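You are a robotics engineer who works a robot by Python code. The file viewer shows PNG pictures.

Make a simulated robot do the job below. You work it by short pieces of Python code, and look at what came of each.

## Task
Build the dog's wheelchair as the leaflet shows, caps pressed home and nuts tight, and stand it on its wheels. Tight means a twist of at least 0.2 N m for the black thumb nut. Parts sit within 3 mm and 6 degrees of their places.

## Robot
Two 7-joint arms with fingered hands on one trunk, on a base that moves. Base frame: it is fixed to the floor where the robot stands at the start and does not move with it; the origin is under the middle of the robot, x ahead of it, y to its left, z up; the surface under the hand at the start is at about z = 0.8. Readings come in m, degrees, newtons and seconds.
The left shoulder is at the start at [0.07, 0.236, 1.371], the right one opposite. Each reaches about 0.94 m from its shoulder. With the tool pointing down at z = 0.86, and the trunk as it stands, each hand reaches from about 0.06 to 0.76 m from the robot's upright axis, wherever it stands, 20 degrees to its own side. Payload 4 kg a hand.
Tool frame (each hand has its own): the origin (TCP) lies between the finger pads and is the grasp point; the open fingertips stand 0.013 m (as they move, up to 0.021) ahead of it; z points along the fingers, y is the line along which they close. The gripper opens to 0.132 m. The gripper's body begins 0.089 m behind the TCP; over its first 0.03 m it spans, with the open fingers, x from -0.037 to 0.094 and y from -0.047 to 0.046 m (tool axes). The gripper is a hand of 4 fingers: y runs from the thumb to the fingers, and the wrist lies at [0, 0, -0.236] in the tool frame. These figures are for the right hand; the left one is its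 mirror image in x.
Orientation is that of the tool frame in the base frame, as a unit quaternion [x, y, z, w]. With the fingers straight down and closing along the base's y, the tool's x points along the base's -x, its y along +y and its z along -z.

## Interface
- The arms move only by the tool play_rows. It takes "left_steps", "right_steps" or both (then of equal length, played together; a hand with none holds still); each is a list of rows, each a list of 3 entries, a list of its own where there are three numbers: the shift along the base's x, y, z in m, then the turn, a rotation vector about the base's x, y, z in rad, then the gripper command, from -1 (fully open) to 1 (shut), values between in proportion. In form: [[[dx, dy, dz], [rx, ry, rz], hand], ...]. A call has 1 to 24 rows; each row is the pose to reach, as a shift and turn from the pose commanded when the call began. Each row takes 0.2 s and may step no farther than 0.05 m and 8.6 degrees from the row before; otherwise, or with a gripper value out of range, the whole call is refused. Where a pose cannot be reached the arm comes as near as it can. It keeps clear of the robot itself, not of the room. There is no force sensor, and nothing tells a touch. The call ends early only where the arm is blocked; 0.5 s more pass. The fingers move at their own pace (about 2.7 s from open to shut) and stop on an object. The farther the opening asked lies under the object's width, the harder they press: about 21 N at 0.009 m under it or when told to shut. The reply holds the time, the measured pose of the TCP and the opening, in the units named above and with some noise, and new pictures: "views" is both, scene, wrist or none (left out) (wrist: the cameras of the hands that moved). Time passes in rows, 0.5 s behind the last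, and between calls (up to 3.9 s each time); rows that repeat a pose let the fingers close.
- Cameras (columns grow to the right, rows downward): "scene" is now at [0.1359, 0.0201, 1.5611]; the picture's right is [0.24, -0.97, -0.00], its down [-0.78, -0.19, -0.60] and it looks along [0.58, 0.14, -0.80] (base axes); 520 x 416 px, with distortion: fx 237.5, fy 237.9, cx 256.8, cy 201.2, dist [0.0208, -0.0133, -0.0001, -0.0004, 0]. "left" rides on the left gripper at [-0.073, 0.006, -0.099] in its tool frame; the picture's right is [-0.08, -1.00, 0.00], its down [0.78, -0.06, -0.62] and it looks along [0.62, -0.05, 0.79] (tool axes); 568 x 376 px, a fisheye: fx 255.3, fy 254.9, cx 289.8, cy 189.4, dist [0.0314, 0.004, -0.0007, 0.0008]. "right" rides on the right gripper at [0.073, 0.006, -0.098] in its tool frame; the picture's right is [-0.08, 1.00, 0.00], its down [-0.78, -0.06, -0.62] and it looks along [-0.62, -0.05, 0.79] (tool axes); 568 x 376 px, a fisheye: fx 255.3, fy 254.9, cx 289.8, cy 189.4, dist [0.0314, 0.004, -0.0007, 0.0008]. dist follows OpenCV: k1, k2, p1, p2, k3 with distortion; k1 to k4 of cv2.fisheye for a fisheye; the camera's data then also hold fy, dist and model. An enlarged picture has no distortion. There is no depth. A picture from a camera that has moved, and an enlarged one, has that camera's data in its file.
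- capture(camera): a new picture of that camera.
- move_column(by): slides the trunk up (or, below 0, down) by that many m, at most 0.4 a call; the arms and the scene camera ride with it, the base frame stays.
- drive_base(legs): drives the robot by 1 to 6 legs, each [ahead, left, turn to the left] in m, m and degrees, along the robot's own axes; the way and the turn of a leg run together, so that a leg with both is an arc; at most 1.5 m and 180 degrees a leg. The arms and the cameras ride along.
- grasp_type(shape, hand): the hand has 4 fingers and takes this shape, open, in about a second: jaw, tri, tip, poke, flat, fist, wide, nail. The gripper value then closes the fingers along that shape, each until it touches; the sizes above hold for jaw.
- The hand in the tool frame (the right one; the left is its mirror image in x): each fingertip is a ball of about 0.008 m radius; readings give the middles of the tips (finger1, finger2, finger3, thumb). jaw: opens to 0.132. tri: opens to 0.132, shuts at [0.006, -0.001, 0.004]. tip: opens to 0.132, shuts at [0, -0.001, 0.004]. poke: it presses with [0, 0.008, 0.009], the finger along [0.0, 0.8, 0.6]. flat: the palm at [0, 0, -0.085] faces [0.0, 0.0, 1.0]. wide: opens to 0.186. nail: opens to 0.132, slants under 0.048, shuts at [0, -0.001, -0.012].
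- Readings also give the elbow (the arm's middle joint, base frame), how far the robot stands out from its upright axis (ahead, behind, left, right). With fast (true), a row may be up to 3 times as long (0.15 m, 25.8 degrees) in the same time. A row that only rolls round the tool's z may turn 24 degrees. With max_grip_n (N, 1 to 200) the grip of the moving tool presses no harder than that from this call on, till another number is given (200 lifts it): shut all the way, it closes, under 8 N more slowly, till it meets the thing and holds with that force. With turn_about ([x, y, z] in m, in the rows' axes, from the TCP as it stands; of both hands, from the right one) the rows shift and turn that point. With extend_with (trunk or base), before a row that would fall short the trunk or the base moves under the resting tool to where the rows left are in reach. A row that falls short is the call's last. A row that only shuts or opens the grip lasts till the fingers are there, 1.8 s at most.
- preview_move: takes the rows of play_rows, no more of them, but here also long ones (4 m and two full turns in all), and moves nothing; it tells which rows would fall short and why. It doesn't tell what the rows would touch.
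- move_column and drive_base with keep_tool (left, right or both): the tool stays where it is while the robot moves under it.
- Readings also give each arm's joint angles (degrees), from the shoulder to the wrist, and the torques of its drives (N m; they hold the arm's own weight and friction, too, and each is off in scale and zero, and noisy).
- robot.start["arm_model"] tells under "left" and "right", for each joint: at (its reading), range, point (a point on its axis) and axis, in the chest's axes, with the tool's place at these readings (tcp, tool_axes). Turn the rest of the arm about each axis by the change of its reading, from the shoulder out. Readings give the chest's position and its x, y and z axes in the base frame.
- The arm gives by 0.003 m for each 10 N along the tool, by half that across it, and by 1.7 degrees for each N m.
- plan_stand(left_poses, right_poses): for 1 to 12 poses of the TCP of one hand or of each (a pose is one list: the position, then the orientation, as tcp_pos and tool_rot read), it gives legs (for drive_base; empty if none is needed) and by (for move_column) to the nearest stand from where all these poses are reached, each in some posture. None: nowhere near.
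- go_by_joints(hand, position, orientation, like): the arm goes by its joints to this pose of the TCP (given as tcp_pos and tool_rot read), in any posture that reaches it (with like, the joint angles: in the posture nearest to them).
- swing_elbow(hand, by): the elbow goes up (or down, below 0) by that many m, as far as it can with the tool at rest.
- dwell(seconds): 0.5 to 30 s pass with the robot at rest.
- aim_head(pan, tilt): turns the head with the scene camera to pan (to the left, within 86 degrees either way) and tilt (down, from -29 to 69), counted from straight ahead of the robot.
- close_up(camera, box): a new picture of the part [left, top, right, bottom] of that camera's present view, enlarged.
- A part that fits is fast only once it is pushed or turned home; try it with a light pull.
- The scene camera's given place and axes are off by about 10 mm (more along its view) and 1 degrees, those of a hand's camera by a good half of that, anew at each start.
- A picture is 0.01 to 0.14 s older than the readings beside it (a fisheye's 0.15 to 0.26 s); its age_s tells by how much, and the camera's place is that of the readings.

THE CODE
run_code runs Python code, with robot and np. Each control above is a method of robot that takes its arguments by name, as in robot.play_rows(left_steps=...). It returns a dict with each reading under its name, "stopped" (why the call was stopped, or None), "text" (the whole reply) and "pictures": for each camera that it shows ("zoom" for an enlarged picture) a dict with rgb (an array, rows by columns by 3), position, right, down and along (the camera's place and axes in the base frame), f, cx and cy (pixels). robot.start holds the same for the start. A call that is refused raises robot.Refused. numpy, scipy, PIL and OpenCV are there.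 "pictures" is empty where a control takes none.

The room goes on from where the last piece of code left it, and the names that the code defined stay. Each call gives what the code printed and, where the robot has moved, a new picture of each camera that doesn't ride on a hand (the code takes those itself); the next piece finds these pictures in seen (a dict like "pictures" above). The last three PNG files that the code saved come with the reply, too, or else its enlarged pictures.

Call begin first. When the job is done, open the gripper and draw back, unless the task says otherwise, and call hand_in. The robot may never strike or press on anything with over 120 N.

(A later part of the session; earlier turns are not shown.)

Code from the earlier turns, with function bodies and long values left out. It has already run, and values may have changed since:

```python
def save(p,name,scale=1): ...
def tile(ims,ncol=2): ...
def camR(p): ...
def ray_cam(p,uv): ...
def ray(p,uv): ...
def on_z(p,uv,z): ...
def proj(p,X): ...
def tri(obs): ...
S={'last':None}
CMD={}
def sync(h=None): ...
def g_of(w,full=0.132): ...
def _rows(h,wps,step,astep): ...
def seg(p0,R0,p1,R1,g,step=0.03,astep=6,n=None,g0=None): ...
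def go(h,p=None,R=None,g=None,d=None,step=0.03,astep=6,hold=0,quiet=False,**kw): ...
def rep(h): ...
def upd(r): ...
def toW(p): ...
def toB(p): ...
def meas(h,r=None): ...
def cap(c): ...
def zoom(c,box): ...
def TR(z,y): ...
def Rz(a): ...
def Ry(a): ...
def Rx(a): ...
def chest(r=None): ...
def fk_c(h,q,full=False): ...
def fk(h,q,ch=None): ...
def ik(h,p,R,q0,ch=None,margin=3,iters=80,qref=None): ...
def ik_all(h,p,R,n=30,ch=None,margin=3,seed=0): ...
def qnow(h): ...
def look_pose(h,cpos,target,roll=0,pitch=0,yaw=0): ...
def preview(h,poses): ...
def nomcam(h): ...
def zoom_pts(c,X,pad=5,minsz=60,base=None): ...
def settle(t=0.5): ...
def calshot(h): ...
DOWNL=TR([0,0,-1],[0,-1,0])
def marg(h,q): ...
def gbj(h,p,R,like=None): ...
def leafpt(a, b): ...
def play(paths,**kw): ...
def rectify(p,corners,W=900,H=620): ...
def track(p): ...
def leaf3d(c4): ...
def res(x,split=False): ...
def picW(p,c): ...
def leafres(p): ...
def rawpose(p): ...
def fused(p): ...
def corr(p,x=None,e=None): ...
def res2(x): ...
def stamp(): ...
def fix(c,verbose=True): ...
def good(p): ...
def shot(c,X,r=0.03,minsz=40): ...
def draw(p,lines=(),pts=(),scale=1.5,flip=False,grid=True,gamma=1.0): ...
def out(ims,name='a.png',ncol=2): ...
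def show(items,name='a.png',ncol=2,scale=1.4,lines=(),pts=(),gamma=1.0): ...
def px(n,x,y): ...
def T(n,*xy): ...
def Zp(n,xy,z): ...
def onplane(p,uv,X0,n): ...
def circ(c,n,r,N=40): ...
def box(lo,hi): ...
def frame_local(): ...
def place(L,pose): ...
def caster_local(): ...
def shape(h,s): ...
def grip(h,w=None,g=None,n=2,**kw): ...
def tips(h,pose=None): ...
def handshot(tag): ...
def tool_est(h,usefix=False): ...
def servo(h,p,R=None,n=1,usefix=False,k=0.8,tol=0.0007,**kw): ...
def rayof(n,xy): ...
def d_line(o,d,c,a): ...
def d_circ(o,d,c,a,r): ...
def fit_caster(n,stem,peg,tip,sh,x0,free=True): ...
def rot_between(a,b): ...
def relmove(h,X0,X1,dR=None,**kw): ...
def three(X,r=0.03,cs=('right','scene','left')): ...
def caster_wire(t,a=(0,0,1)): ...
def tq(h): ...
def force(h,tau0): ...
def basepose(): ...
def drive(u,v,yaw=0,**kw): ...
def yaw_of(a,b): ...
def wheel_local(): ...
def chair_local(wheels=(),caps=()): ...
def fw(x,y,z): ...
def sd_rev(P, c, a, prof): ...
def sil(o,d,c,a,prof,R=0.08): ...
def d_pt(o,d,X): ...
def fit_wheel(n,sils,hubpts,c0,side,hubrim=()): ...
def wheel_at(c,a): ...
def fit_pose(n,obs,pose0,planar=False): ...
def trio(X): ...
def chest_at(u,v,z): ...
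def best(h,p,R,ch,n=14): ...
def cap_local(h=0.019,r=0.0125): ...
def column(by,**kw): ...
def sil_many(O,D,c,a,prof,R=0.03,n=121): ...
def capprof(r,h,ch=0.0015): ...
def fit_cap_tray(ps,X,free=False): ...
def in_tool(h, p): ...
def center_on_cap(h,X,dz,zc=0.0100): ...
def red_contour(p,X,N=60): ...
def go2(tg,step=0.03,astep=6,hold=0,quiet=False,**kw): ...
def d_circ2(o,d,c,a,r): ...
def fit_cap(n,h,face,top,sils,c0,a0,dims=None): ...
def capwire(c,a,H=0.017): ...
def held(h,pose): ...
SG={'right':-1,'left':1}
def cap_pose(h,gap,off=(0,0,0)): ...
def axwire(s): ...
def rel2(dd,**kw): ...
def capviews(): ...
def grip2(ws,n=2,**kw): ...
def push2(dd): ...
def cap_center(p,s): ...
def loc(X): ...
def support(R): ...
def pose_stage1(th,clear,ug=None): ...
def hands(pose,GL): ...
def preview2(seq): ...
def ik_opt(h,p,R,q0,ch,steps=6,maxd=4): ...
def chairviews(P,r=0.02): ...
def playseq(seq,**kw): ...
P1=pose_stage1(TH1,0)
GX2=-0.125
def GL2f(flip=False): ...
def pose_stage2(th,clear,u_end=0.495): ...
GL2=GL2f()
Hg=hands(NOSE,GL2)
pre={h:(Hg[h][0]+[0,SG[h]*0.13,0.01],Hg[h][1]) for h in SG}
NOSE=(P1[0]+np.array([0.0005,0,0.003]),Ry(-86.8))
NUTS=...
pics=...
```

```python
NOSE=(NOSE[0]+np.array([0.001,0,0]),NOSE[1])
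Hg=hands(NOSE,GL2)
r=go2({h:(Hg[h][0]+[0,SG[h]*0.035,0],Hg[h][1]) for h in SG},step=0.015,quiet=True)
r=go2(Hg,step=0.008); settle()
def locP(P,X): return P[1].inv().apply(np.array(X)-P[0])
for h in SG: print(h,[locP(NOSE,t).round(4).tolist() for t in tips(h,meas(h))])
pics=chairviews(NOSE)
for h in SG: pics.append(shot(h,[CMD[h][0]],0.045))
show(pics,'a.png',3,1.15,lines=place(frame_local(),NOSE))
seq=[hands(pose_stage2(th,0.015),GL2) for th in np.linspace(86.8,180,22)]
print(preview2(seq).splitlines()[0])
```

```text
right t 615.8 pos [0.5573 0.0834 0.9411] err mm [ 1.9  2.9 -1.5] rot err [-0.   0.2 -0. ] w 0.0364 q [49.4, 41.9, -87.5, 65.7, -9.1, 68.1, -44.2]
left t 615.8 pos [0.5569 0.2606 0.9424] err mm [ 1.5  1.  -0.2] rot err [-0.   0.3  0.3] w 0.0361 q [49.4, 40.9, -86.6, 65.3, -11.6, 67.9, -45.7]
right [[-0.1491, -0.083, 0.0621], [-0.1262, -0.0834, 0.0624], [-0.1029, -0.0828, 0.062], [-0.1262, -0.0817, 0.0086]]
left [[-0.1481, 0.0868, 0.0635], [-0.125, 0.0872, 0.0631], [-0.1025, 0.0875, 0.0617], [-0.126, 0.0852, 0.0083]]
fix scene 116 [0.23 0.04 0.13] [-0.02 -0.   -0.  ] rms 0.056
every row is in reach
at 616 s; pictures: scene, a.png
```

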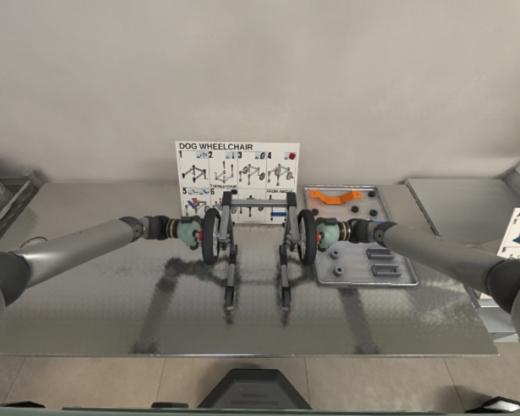

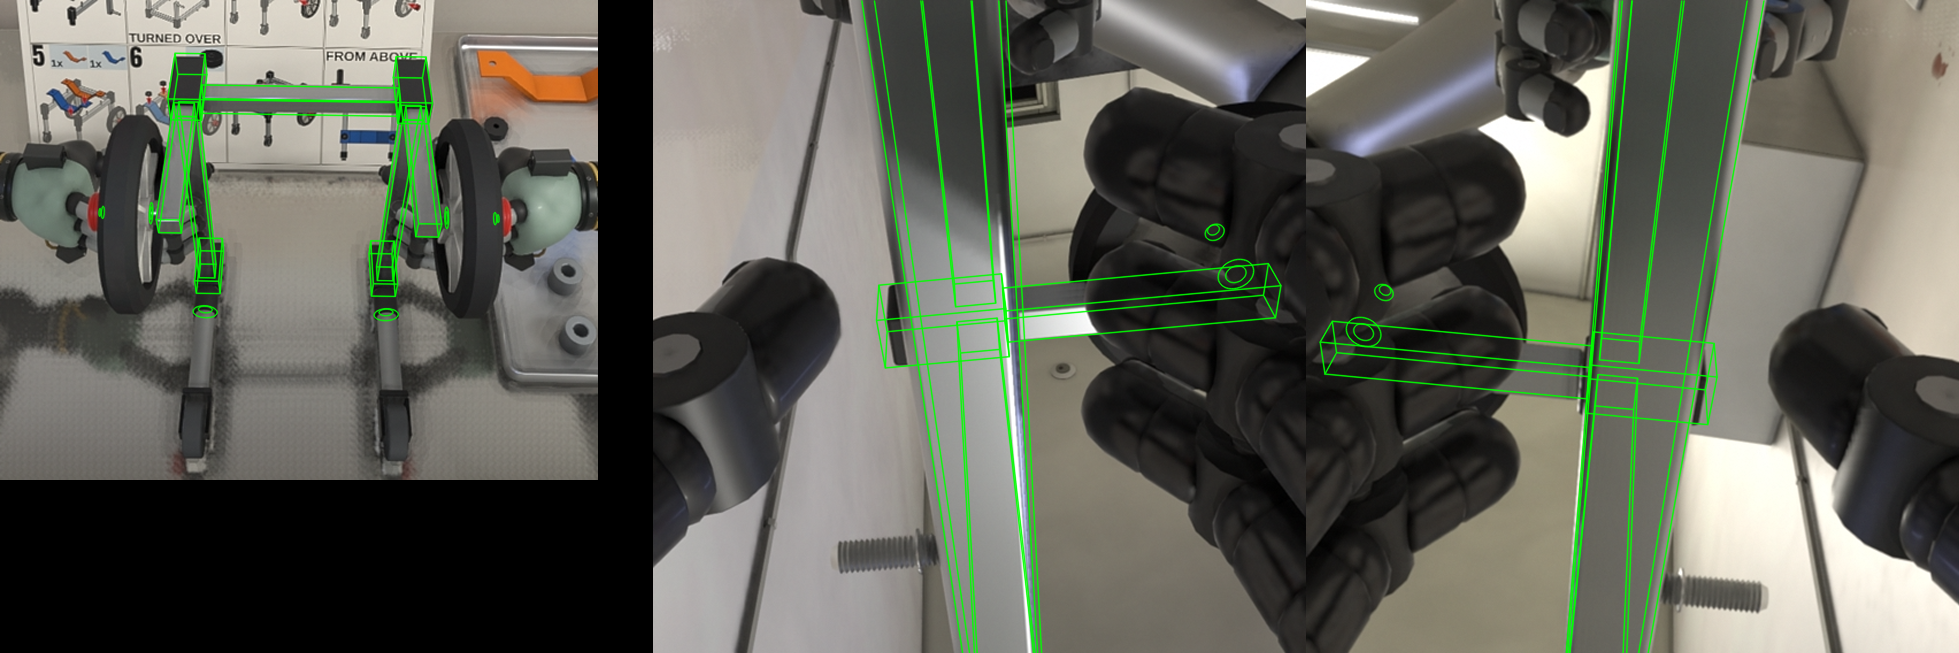

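```python
rel2({'right':[0,-0.001,0],'left':[0,-0.0005,0]},quiet=True)
grip2({'right':0.019,'left':0.019},n=2)
grip2({'right':0.0,'left':0.0},n=3)
settle()
for h in SG: rep(h); print(h,[locP(NOSE,t).round(4).tolist() for t in tips(h,meas(h))])
GL2c={h:(NOSE[1].inv().apply(CMD[h][0]-NOSE[0]),NOSE[1].inv()*CMD[h][1]) for h in SG}
ok=all(0.008<S['last'][k]<0.017 for k in S['last'] if 'opening' in k) if any('opening' in k for k in S['last']) else None
print(ok,[k for k in S['last']])
```

```text
right t 620.1 pos [0.5573 0.082  0.9428] err mm [1.8 2.6 0.2] rot err [-0.   0.2  0.1] w 0.0137 q [49.5, 41.9, -87.6, 65.6, -9.2, 68.3, -44.2]
right [[-0.1471, -0.0832, 0.0499], [-0.1246, -0.0832, 0.0502], [-0.1019, -0.0842, 0.0485], [-0.1244, -0.0846, 0.0209]]
left t 620.1 pos [0.556  0.2584 0.9418] err mm [ 0.5 -0.7 -0.8] rot err [ 0.   0.3 -0. ] w 0.0134 q [49.3, 40.8, -86.6, 65.3, -11.6, 67.7, -45.8]
left [[-0.1483, 0.0841, 0.0504], [-0.1253, 0.0842, 0.0506], [-0.1027, 0.0837, 0.0503], [-0.1251, 0.0847, 0.0223]]
None ['stopped', 'text', 'time', 'left_tcp_pos', 'left_tool_rot', 'left_gripper_width', 'left_shape', 'left_fingertips', 'left_joint angles', 'left_joint torques', 'left_elbow', 'right_tcp_pos', 'right_tool_rot', 'right_gripper_width', 'right_shape', 'right_fingertips', 'right_joint angles', 'right_joint torques', 'right_elbow', 'trunk travel left (down, up)', 'robot x, y, heading', 'stands out', 'chest position', 'chest axes', 'head pan, tilt', 'pictures']
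at 620 s; pictures: scene
```

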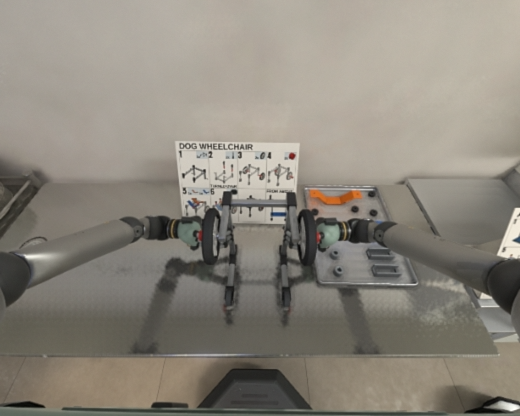

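```python
r=go2(hands(pose_stage2(86.8,0.02),GL2c),step=0.004,quiet=True)
seq=[hands(pose_stage2(th,0.02),GL2c) for th in np.linspace(86.8,130,18)[1:]]
r=playseq(seq); settle()
for h in SG: rep(h)
P2=pose_stage2(130,0.02)
pics=chairviews(P2)+[good(cap(h)) for h in SG]
show(pics,'a.png',2,1.5,lines=place(chair_local(),P2))
```

```text
right t 625.6 pos [0.5287 0.0809 1.0316] err mm [ 1.6  1.5 -1.2] rot err [-0.  -0.3  0.1] w 0.0135 q [59.0, 56.0, -94.7, 90.3, -0.4, 56.4, -75.6]
left t 625.6 pos [0.5276 0.2583 1.0335] err mm [ 0.6 -0.8  0.7] rot err [ 0.2 -0.1 -0.1] w 0.0125 q [58.5, 54.8, -93.2, 90.4, -2.6, 55.4, -76.7]
fix scene 133 [ 0.54 -0.04  0.28] [-0.04 -0.01 -0.  ] rms 0.055
at 626 s; pictures: scene, a.png
```

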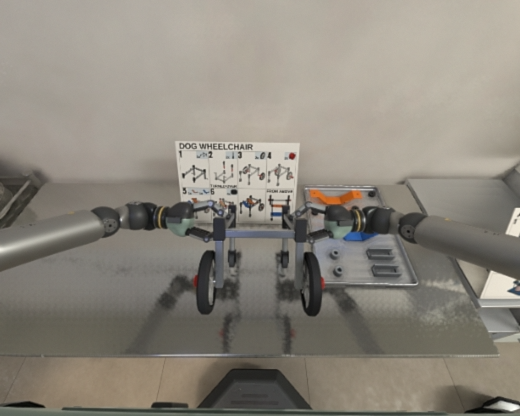

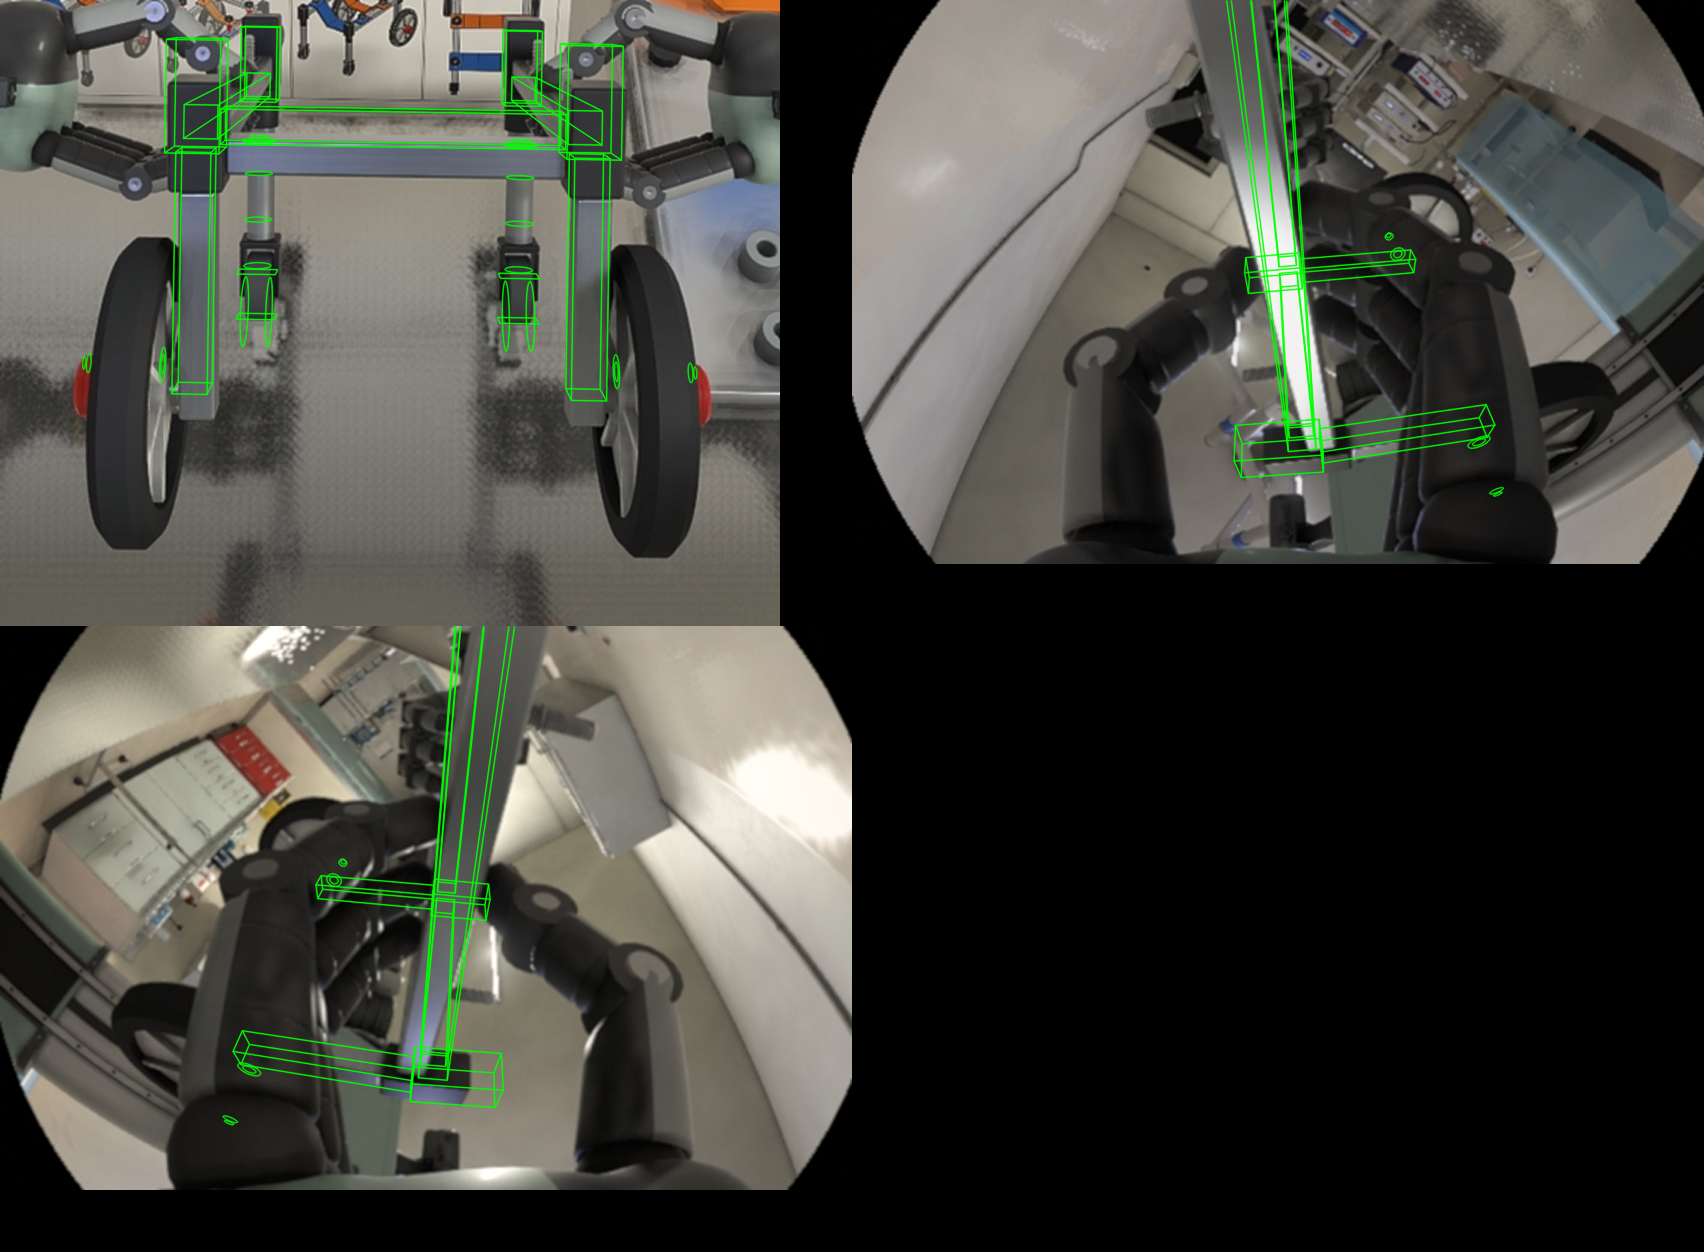

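```python
def pose_cmd(th,sag,clear):
    P=pose_stage2(th,clear); gl=np.array([GX2,0,0.037]); g=P[0]+P[1].apply(gl); R=Ry(-(th-sag)); return g-R.apply(gl),R
r=go2(hands(pose_cmd(137,7,0.03),GL2c),step=0.005,quiet=True)
seq=[hands(pose_cmd(th,7,0.03),GL2c) for th in np.linspace(137,180,18)[1:]]
r=playseq(seq); settle()
for h in SG: rep(h)
P2=pose_stage2(180,0.03)
pics=chairviews(P2)+[good(cap(h)) for h in SG]
show(pics,'a.png',2,1.5,lines=place(chair_local(),P2))
```

```text
right t 631.1 pos [0.4957 0.0815 0.9971] err mm [0.8 2.1 0.4] rot err [-0.2 -0.1 -0.2] w 0.0136 q [59.9, 57.4, -104.6, 93.7, 8.9, 52.0, -118.5]
left t 631.1 pos [0.4968 0.2575 0.9966] err mm [ 1.9 -1.5 -0.1] rot err [ 0.3 -0.   0.1] w 0.0128 q [58.9, 56.2, -103.0, 93.5, 7.3, 51.4, -119.3]
fix scene 130 [0.33 0.01 0.18] [-0.03 -0.01 -0.  ] rms 0.047
at 631 s; pictures: scene, a.png
```

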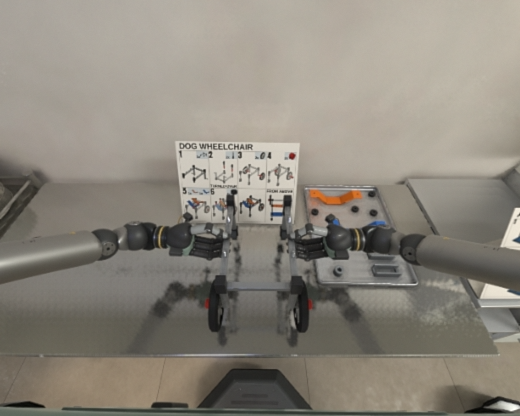

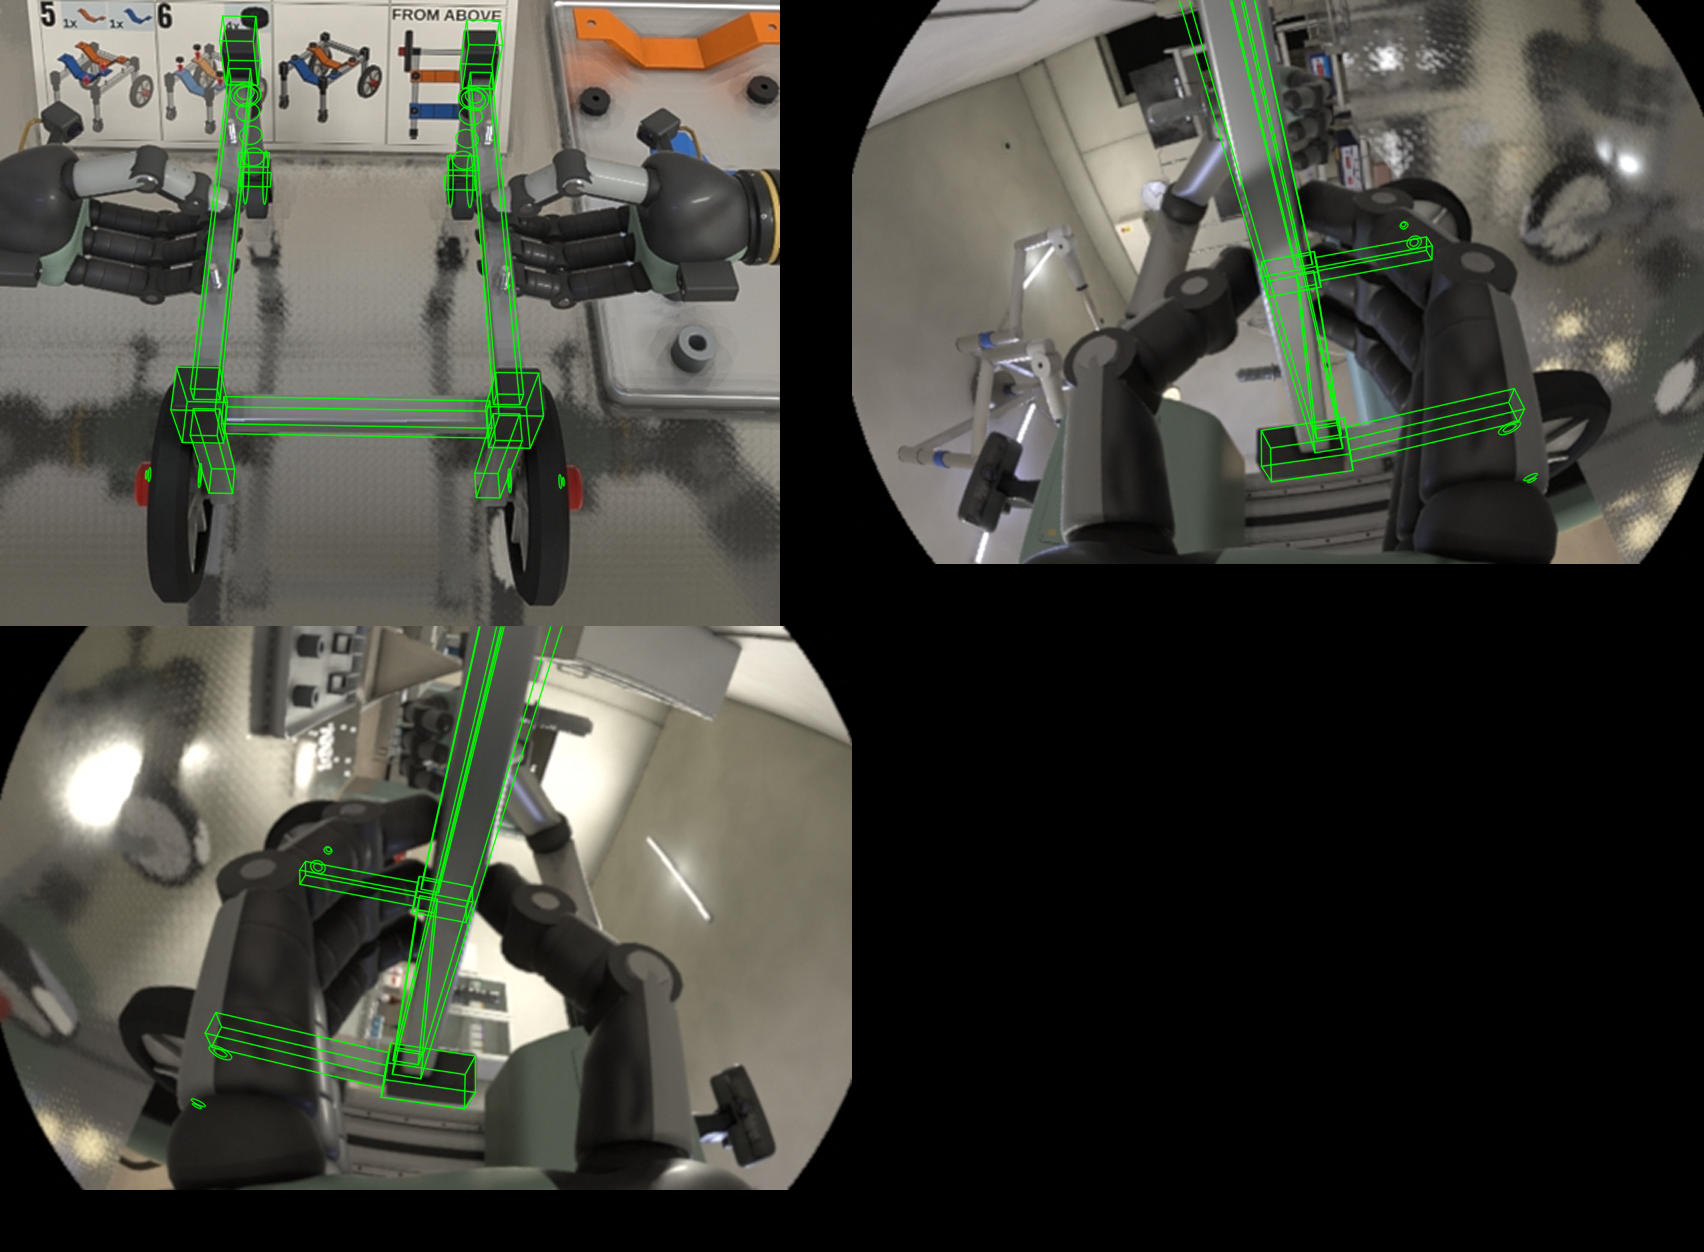

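```python
r=go2(hands(pose_cmd(180,4.5,0.008),GL2c),step=0.005,quiet=True); settle()
TAU1={h:tq(h) for h in SG}
for c,s in ((0.005,4.5),(0.002,3.5),(0.0,2)):
    r=go2(hands(pose_cmd(180,s,c),GL2c),step=0.002,astep=0.7,quiet=True); settle()
    print(c,[(meas(h)[0][2].round(4),force(h,TAU1[h]).round(1)) for h in SG])
P2=pose_stage2(180,0.0)
pics=chairviews(P2)+[good(cap(h)) for h in SG]
show(pics,'a.png',2,1.5,lines=place(chair_local(),P2))
```

```text
0.005 [(np.float64(0.9737), array([ 0.7,  2.4, -0.7])), (np.float64(0.971), array([ 0.6, -1.6, -1.2]))]
0.002 [(np.float64(0.9699), array([ 0.8,  2.2, -4.3])), (np.float64(0.9704), array([ 0.8, -0.9, -5.3]))]
0.0 [(np.float64(0.9693), array([-0.4,  2.5, -8.2])), (np.float64(0.9684), array([ 0.6, -0.9, -8.8]))]
fix scene 133 [0.31 0.1  0.21] [-0.03 -0.   -0.  ] rms 0.05
at 637 s; pictures: scene, a.png
```

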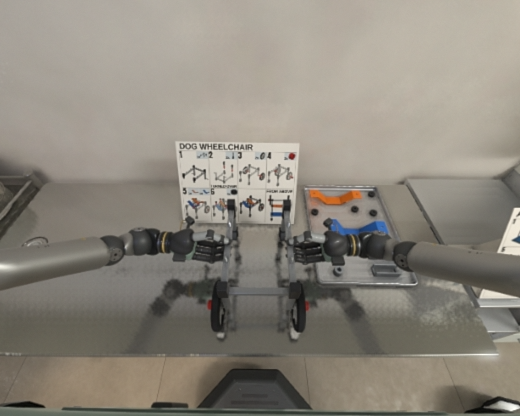

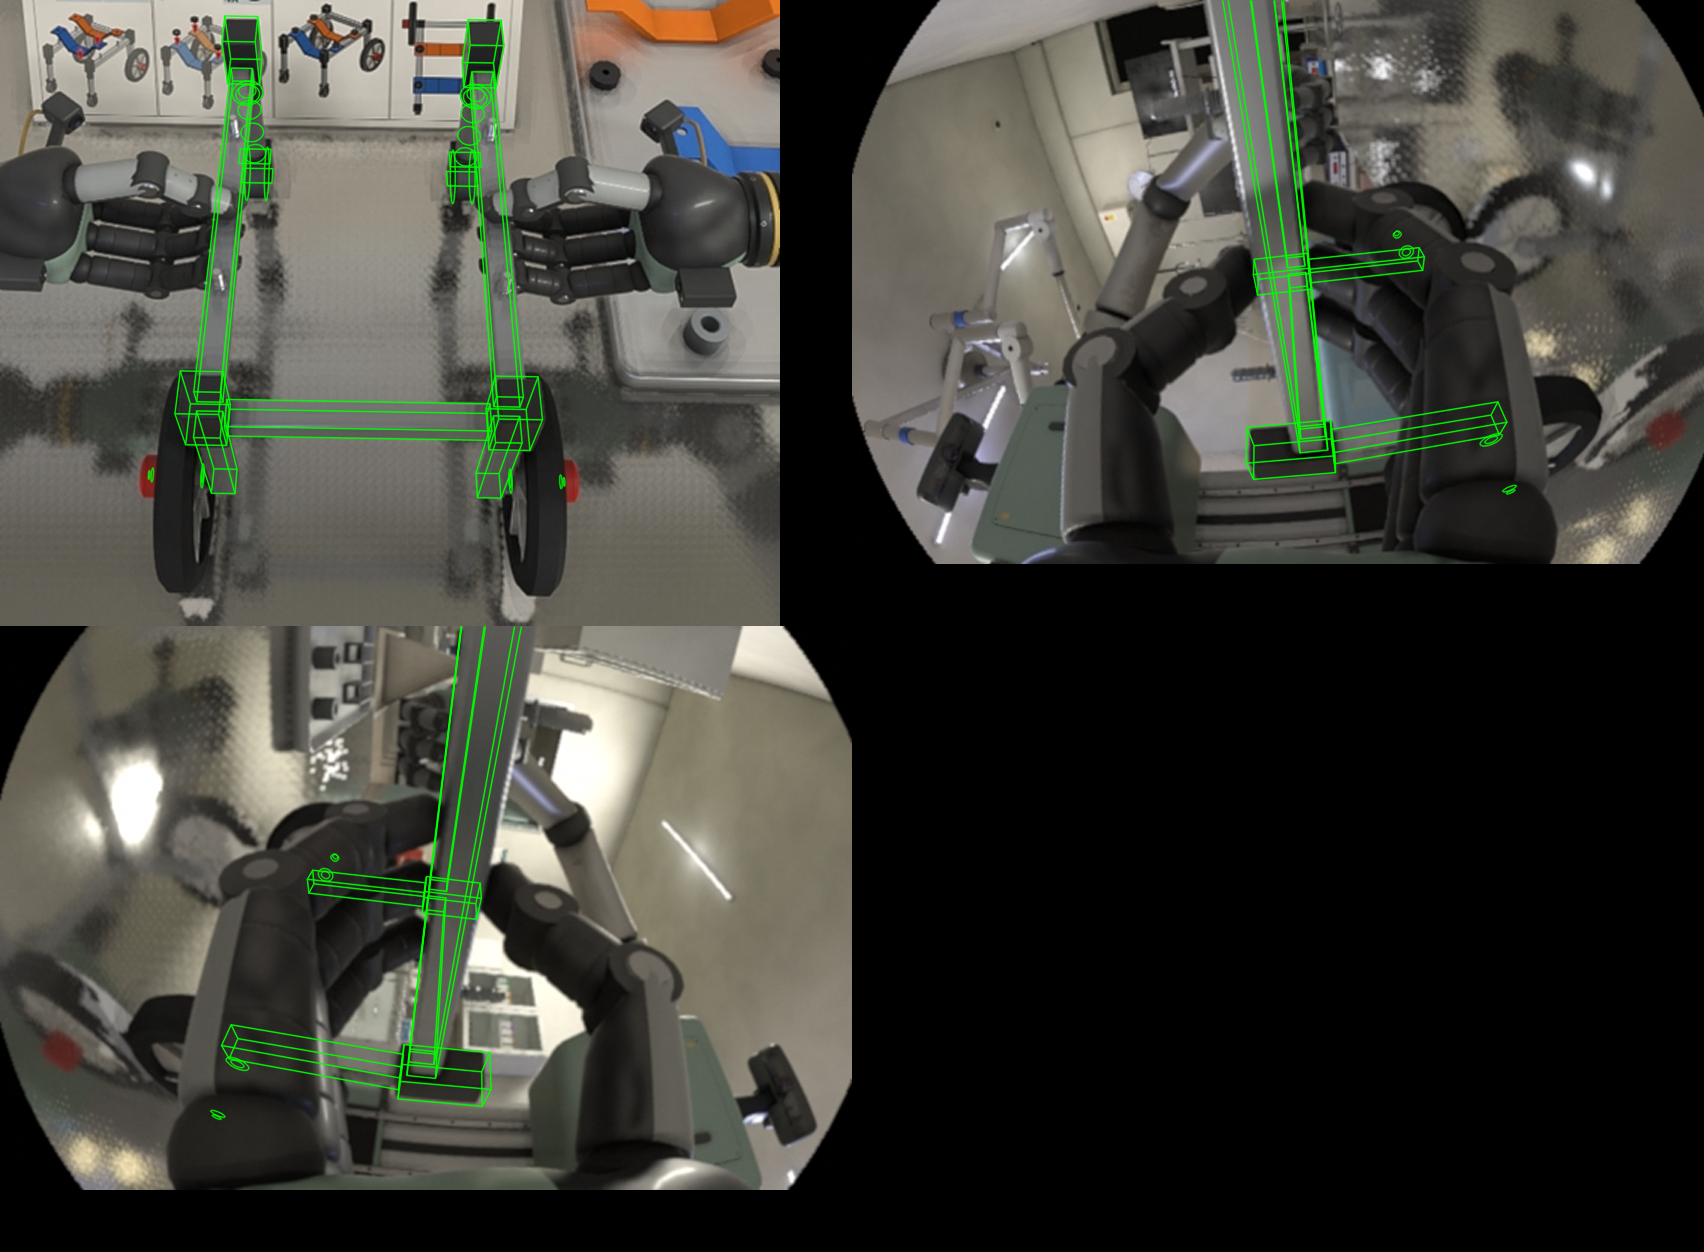

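```python
r=go2(hands(pose_cmd(180,0.5,0.0025),GL2c),step=0.002,astep=0.7,quiet=True); settle()
grip2({'right':0.018,'left':0.018},n=2); grip2({'right':0.04,'left':0.04},n=2); settle(1.0)
a=chairviews(P2); settle(4.0); b=chairviews(P2)
show(a+b,'a.png',2,1.7,lines=place(chair_local(),P2))
print(P2[0])
```

```text
fix scene 133 [0.33 0.09 0.26] [-0.03 -0.01 -0.  ] rms 0.049
fix scene 133 [0.33 0.08 0.26] [-0.03 -0.01 -0.  ] rms 0.049
[0.37   0.17   1.0045]
at 646 s; pictures: scene, a.png
```

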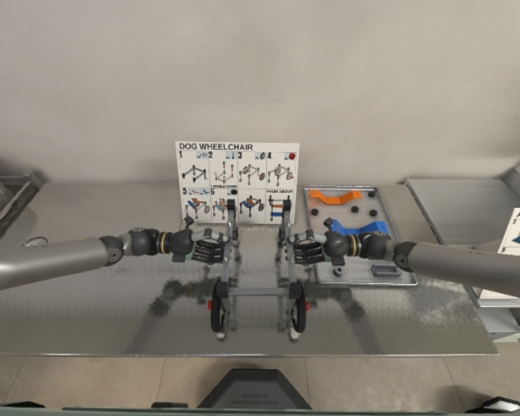

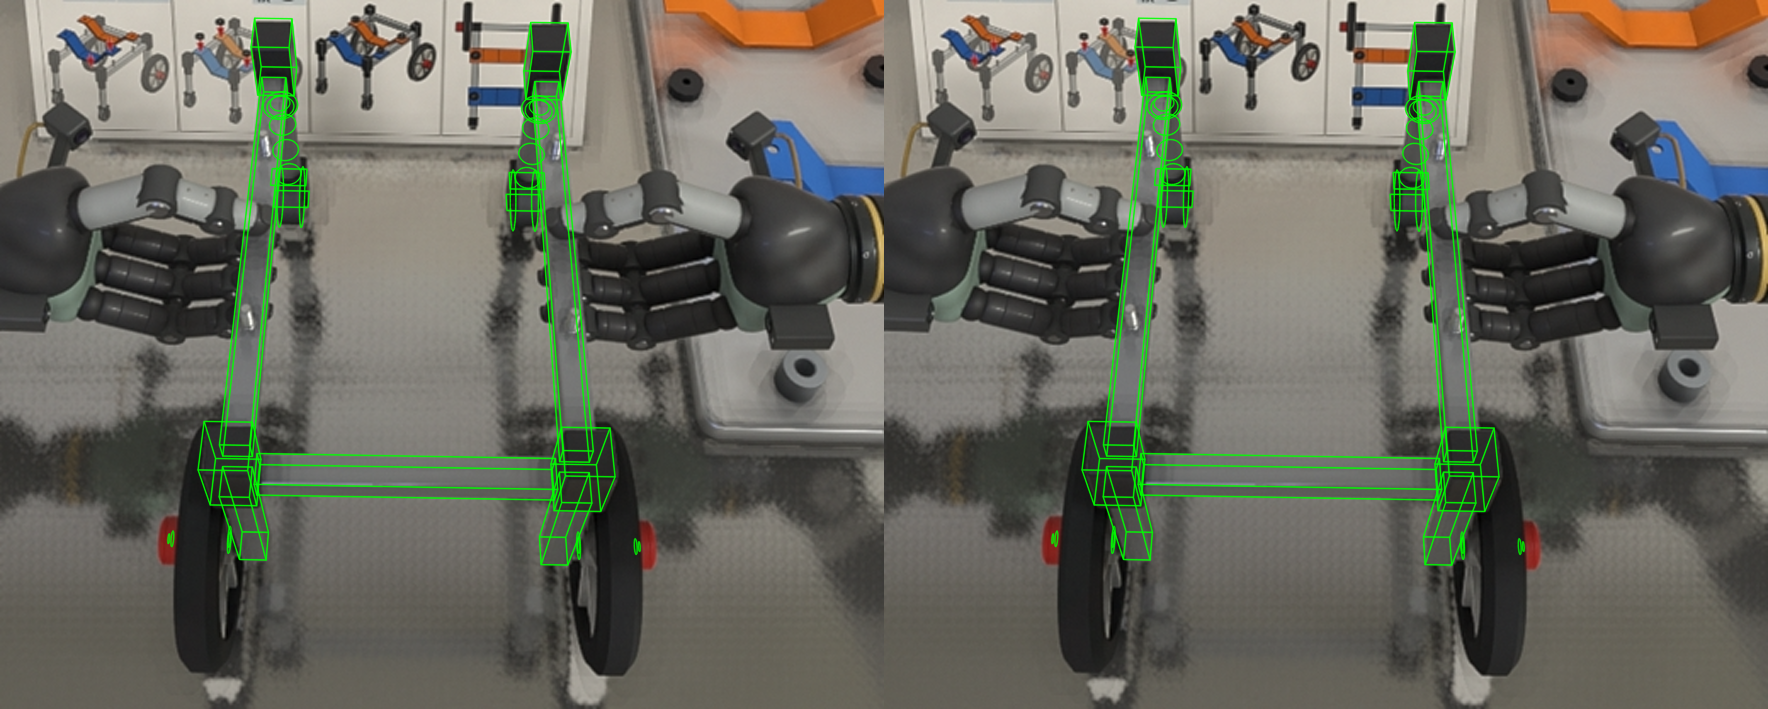

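```python
rel2({h:[0,SG[h]*0.04,0] for h in SG},step=0.01,quiet=True)
rel2({h:[0,SG[h]*0.09,0.02] for h in SG},step=0.02); settle()
UP=(P2[0].copy(),P2[1])
def upw(x,y,z): return UP[0]+UP[1].apply([x,y,z])
STX=(-0.0747,-0.1847)
pics=[]
for h in SG:
    for x in STX: pics.append(shot(h,[upw(x,SG[h]*0.085,0.02)],0.018))
fix('scene')
pics+= [shot('scene',[upw(x,s*0.085,0.02) for x in STX],0.015) for s in (-1,1)]
LS=place(frame_local(),UP)+[circ(upw(x,s*0.085,z),(0,0,1),0.003) for x in STX for s in (1,-1) for z in (0.0295,0.007)]
show(pics,'a.png',3,1.15,lines=LS)
print(S['last']['stands out'])
```

```text
right t 648.9 pos [ 0.4953 -0.0493  0.9883] err mm [ 0.3  1.3 -0.9] rot err [ 0.3  0.4 -0.1] w 0.0395 q [58.3, 64.2, -105.7, 81.9, 15.2, 70.4, -120.7]
left t 648.9 pos [0.4955 0.3887 0.9862] err mm [ 0.6 -0.3 -3. ] rot err [0.1 0.2 0.1] w 0.0394 q [57.5, 63.8, -103.3, 82.7, 10.1, 69.3, -124.4]
fix scene 133 [0.29 0.08 0.26] [-0.04  0.   -0.  ] rms 0.05
[0.574, 0.288, 0.603, 0.605]
at 649 s; pictures: scene, a.png
```

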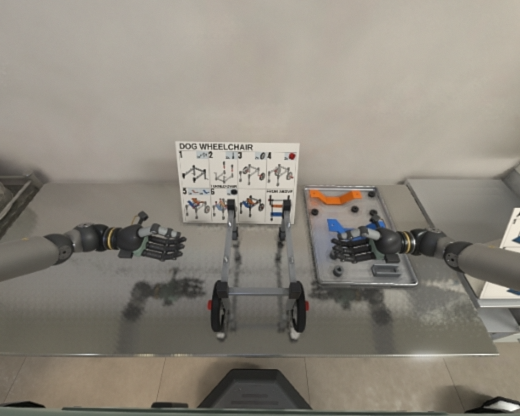

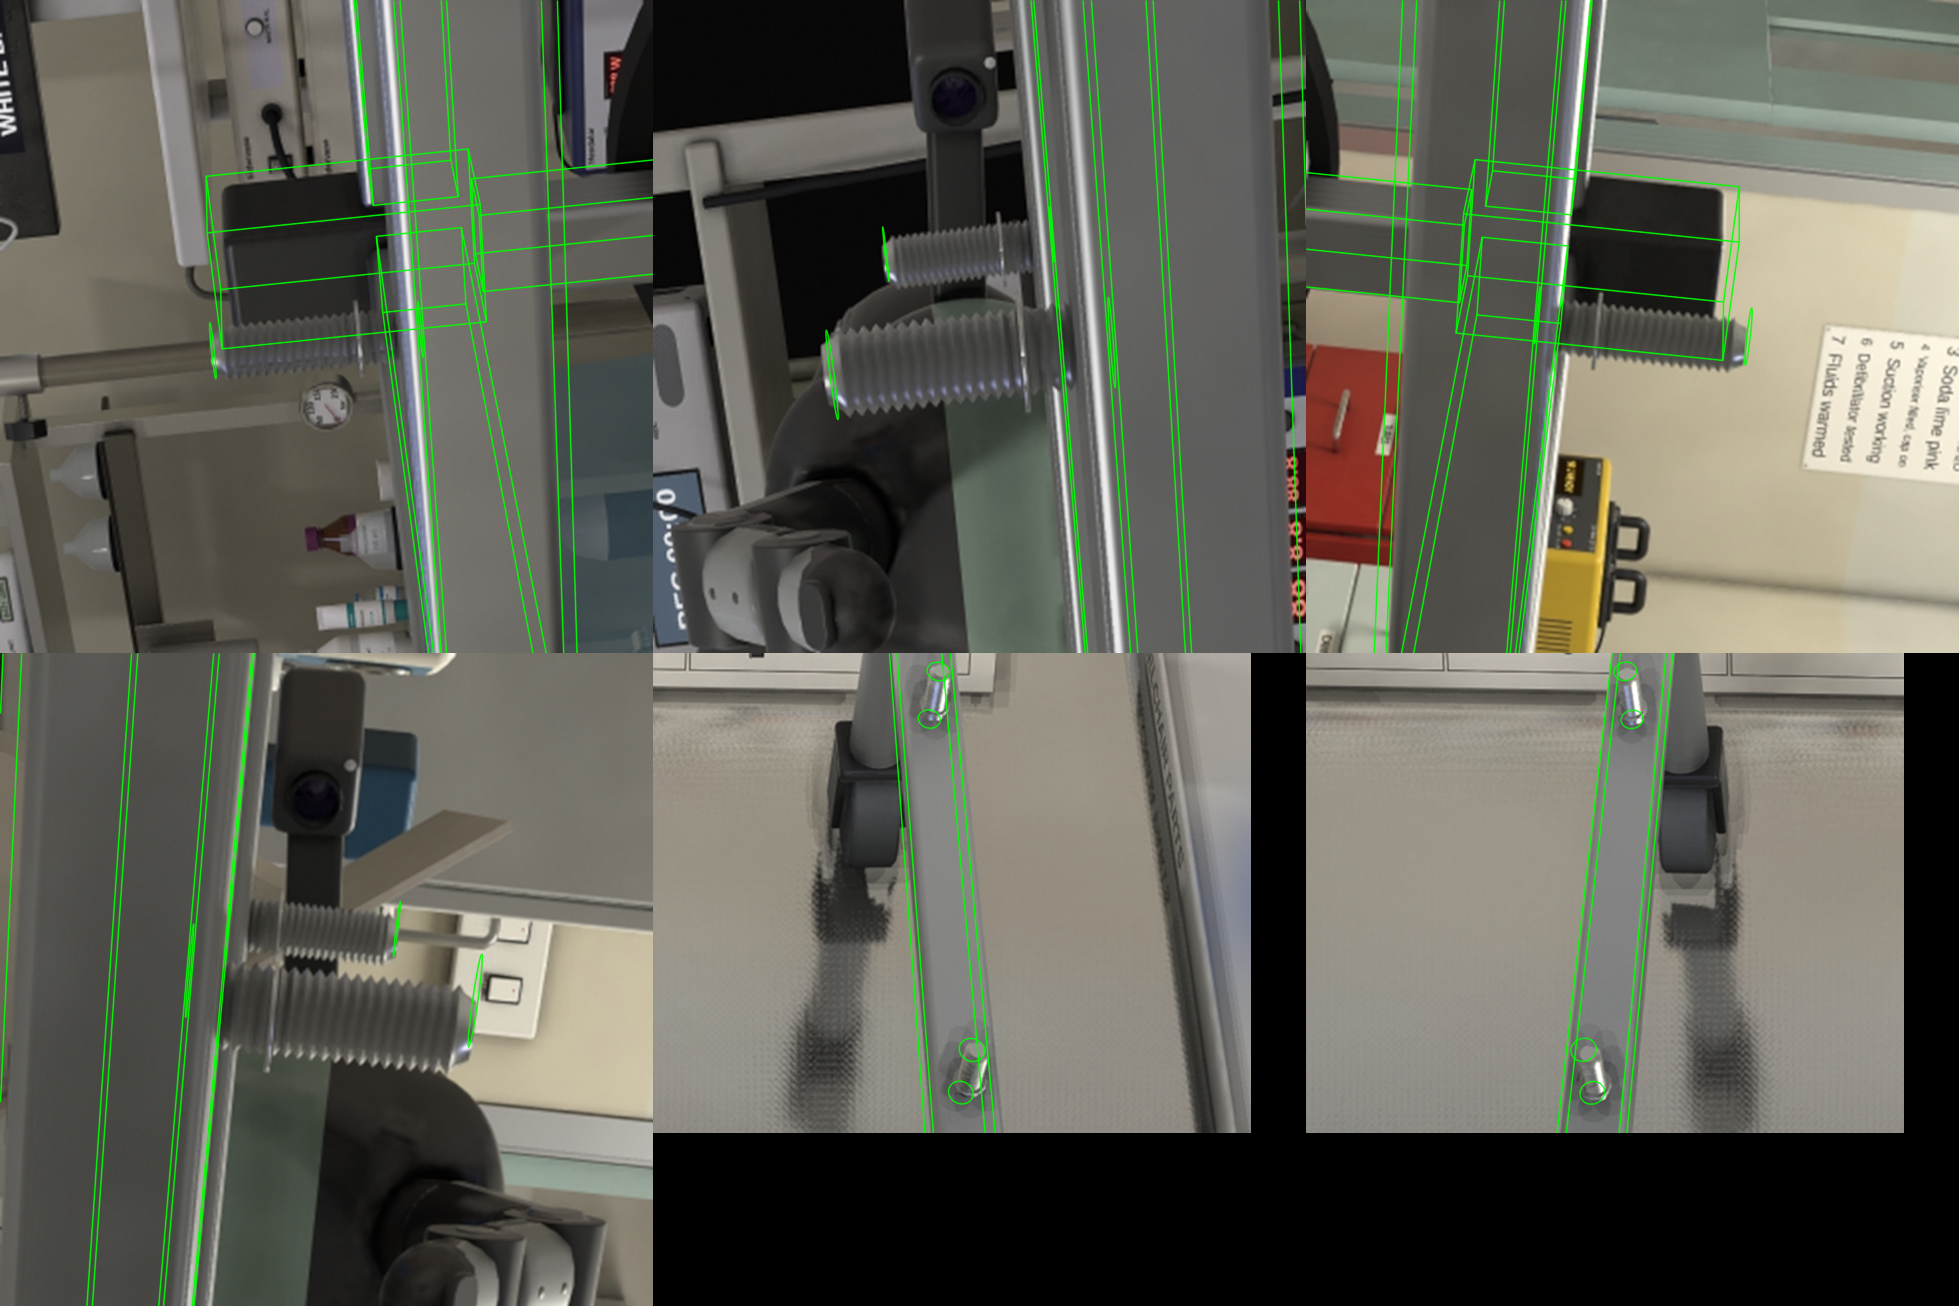

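```python
ST={}
ST['Rr']=T('a',(213,353),(977,1050)); ST['Rf']=T('a',(826,375),(396,937),(941,673)); ST['Lf']=T('a',(886,259),(472,1026),(1627,675)); ST['Lr']=T('a',(1746,345),(1587,1051))
for k,v in ST.items(): print(k,v)
print('ring Rf',T('a',(1025,357),(282,926)),'ring Lf',T('a',(1001,246),(273,1012)))
for k,xy,v in (('Rr',(360,340),ST['Rr'][0]),('Lr',(1598,331),ST['Lr'][0]),('Rf',(1025,357),ST['Rf'][0]),('Lf',(273,1012),ST['Lf'][0])):
    p,uv=px('a',*xy); print(k,'ring',onplane(p,uv,v,[0,1,0]))
for k,xy,v in (('Rf',(1068,352),ST['Rf'][0]),('Lf',(226,1006),ST['Lf'][0])):
    p,uv=px('a',*xy); print(k,'rail top',onplane(p,uv,v,[0,1,0]))
```

```text
Rr (array([0.4449, 0.0837, 0.9973]), array([0.2, 0.2]))
Rf (array([0.5542, 0.0843, 0.9977]), array([0.6, 0.4, 0.2]))
Lf (array([0.5535, 0.2544, 0.9975]), array([0.6, 0.5, 0.2]))
Lr (array([0.4437, 0.2542, 0.9976]), array([0.5, 0.5]))
ring Rf (array([0.5539, 0.0914, 0.9821]), array([0.2, 0.2])) ring Lf (array([0.5534, 0.2703, 0.9818]), array([0., 0.]))
Rr ring [0.4448 0.0837 0.9815]
Lr ring [0.4431 0.2542 0.9816]
Rf ring [0.5544 0.0843 0.982 ]
Lf ring [0.5526 0.2544 0.9819]
Rf rail top [0.5544 0.0843 0.9785]
Lf rail top [0.5526 0.2544 0.9781]
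at 649 s; pictures: none, as the robot has not moved
```

```python
STUD={'Rr':np.array([0.4448,0.0838,0.9975]),'Rf':np.array([0.5545,0.0843,0.9975]),'Lf':np.array([0.5533,0.2544,0.9975]),'Lr':np.array([0.4435,0.2542,0.9975])}
ZRAIL=0.978
def slopeR(a):  # right hand, pinch along u, fingers ahead, on the strap's left slope of angle a
    return TR([0,np.sin(np.radians(a)),-np.cos(np.radians(a))],[1,0,0])
tg={'right':(np.array([0.52,-0.06,1.08]),slopeR(53)),'left':(np.array([0.46,0.42,1.12]),Ry(-25)*DOWNL)}
print(preview2([tg]).splitlines()[0])
for h in SG:
    q=qnow(h); ch=chest()
    for p,R,g in seg(CMD[h][0],CMD[h][1],tg[h][0],tg[h][1],0,n=8): q,e=ik_opt(h,p,R,q,ch)
    print(h,q.round(0),e,marg(h,q))
```

```text
left hand would fall short: row 1 (row 1: joint 4 at its end (1 is at the shoulder); short by 0.055 m and 64.0 degrees; the last pose is in reach with the trunk moved by 0.05 m; with extend_with the robot looks for a place from which the rows are in reach)
right [  95.   49. -146.   65.   45.   77. -171.] 0.11322616069266388 1.0
left [-65. 120.  77. 143. -82.  -9.  82.] 0.006791146793213279 1.0
at 649 s; pictures: scene
```

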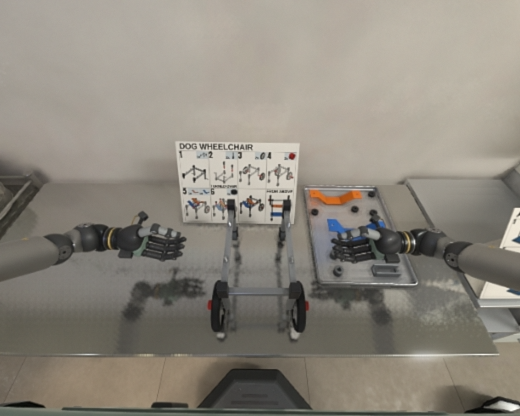

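```python
r=rel2({'right':[0,-0.03,0.10],'left':[0,0.03,0.10]},quiet=True)
for k in range(2):
    r=go2({h:(CMD[h][0],Ry(90)*CMD[h][1]) for h in SG},astep=20)
    if r.get('bad'): break
r=go('right',R=Ry(90)*CMD['right'][1],astep=20)
for h in SG: print(h,CMD[h][1].as_matrix().round(2).T)
```

```text
right t 652.1 pos [ 0.497  -0.0793  1.0894] err mm [2.  1.3 0.2] rot err [-0.2  0.2 -0.4] w 0.0395 q [55.1, 73.0, -83.4, 89.2, -13.3, 75.7, -40.8]
left t 652.1 pos [0.495  0.4194 1.0879] err mm [ 0.   0.4 -1.3] rot err [0.  0.3 0.2] w 0.039 q [53.3, 71.8, -80.2, 89.2, -17.3, 74.9, -43.4]
right t 653.5 pos [ 0.4954 -0.0793  1.0894] err mm [0.4 1.3 0.2] rot err [ 0.1  0.4 -0.3] w 0.0395 q [32.1, 69.7, -52.1, 87.9, -35.2, 73.6, 35.0]
left t 653.5 pos [0.4959 0.4194 1.0885] err mm [ 0.9  0.3 -0.7] rot err [0.  0.3 0.1] w 0.039 q [32.9, 68.7, -52.6, 88.2, -35.7, 72.6, 34.8]
right t 654.9 pos [ 0.4962 -0.08    1.0888] err mm [ 1.2  0.5 -0.4] rot err [0.  0.2 0.1] w 0.0395 q [20.0, 64.2, -28.3, 87.7, -59.1, 64.3, 112.0]
right [[ 0.01  0.    1.  ]
 [ 1.   -0.05 -0.01]
 [ 0.05  1.   -0.  ]]
left [[ 1.   -0.   -0.01]
 [ 0.01  0.05  1.  ]
 [ 0.   -1.    0.05]]
at 655 s; pictures: scene
```

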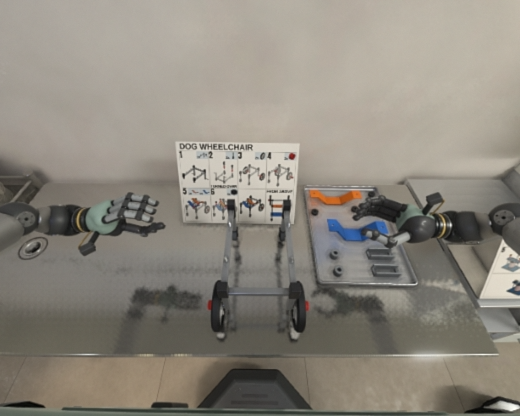

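```python
tg={'right':(np.array([0.55,-0.03,1.09]),slopeR(60)),'left':(np.array([0.46,0.50,1.13]),Rx(-30)*CMD['left'][1])}
print(tg['left'][1].apply([0,0,1]))
```

```text
[ 0.0005 -0.8387  0.5446]
at 655 s; pictures: none, as the robot has not moved
```

```python
tg={'right':(np.array([0.55,-0.03,1.09]),slopeR(60)),'left':(np.array([0.46,0.50,1.13]),Rx(35)*CMD['left'][1])}
r=go2(tg)
drive(0.04,0.03)
column(-0.04)
r=go('right',[0.64,-0.13,0.96],slopeR(53),g=g_of(0.075)); settle()
fix('scene'); fix('right')
BL=[np.array([0.6408,-0.0897,0.8643]),np.array([0.6359,-0.2589,0.8644])]
pics=[shot('right',[BL[0]],0.03),shot('right',[BL[0]*0.7+BL[1]*0.3-[0,0,0.03]],0.05),shot('scene',[BL[0],BL[0]-[0,0.05,0.05]],0.03),shot('scene',[BL[1],BL[1]+[0,0.05,-0.05]],0.03),good(cap('right'))]
show(pics,'a.png',3,1.15)
```

```text
right t 657.1 pos [ 0.5523 -0.0288  1.09  ] err mm [2.3 1.2 0. ] rot err [0.1 0.1 0. ] w 0.0395 q [50.4, 59.6, -44.6, 91.4, -72.4, 35.4, 120.7]
left t 657.1 pos [0.4597 0.5005 1.129 ] err mm [-0.3  0.5 -1. ] rot err [0.1 0.1 0.2] w 0.039 q [58.0, 84.2, -57.6, 99.9, -70.2, 52.2, 25.2]
drive None (array([0.043 , 0.0359]), 0.09999999999999964)
column None [0.0463 0.0363 1.3056] [-0.784, 0.156]
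right t 663.0 pos [ 0.6392 -0.1301  0.959 ] err mm [-0.8 -0.1 -1. ] rot err [-0.2 -0.1  0.2] w 0.0743 q [59.3, 45.0, -59.1, 71.1, -72.1, 27.2, 111.1]
fix scene 135 [-0.08 -0.04  0.17] [-0.01 -0.   -0.  ] rms 0.071
fix right 70 [ 0.51 -1.41 -1.66] [0.1  0.07 0.01] rms 0.112
at 663 s; pictures: scene, a.png
```

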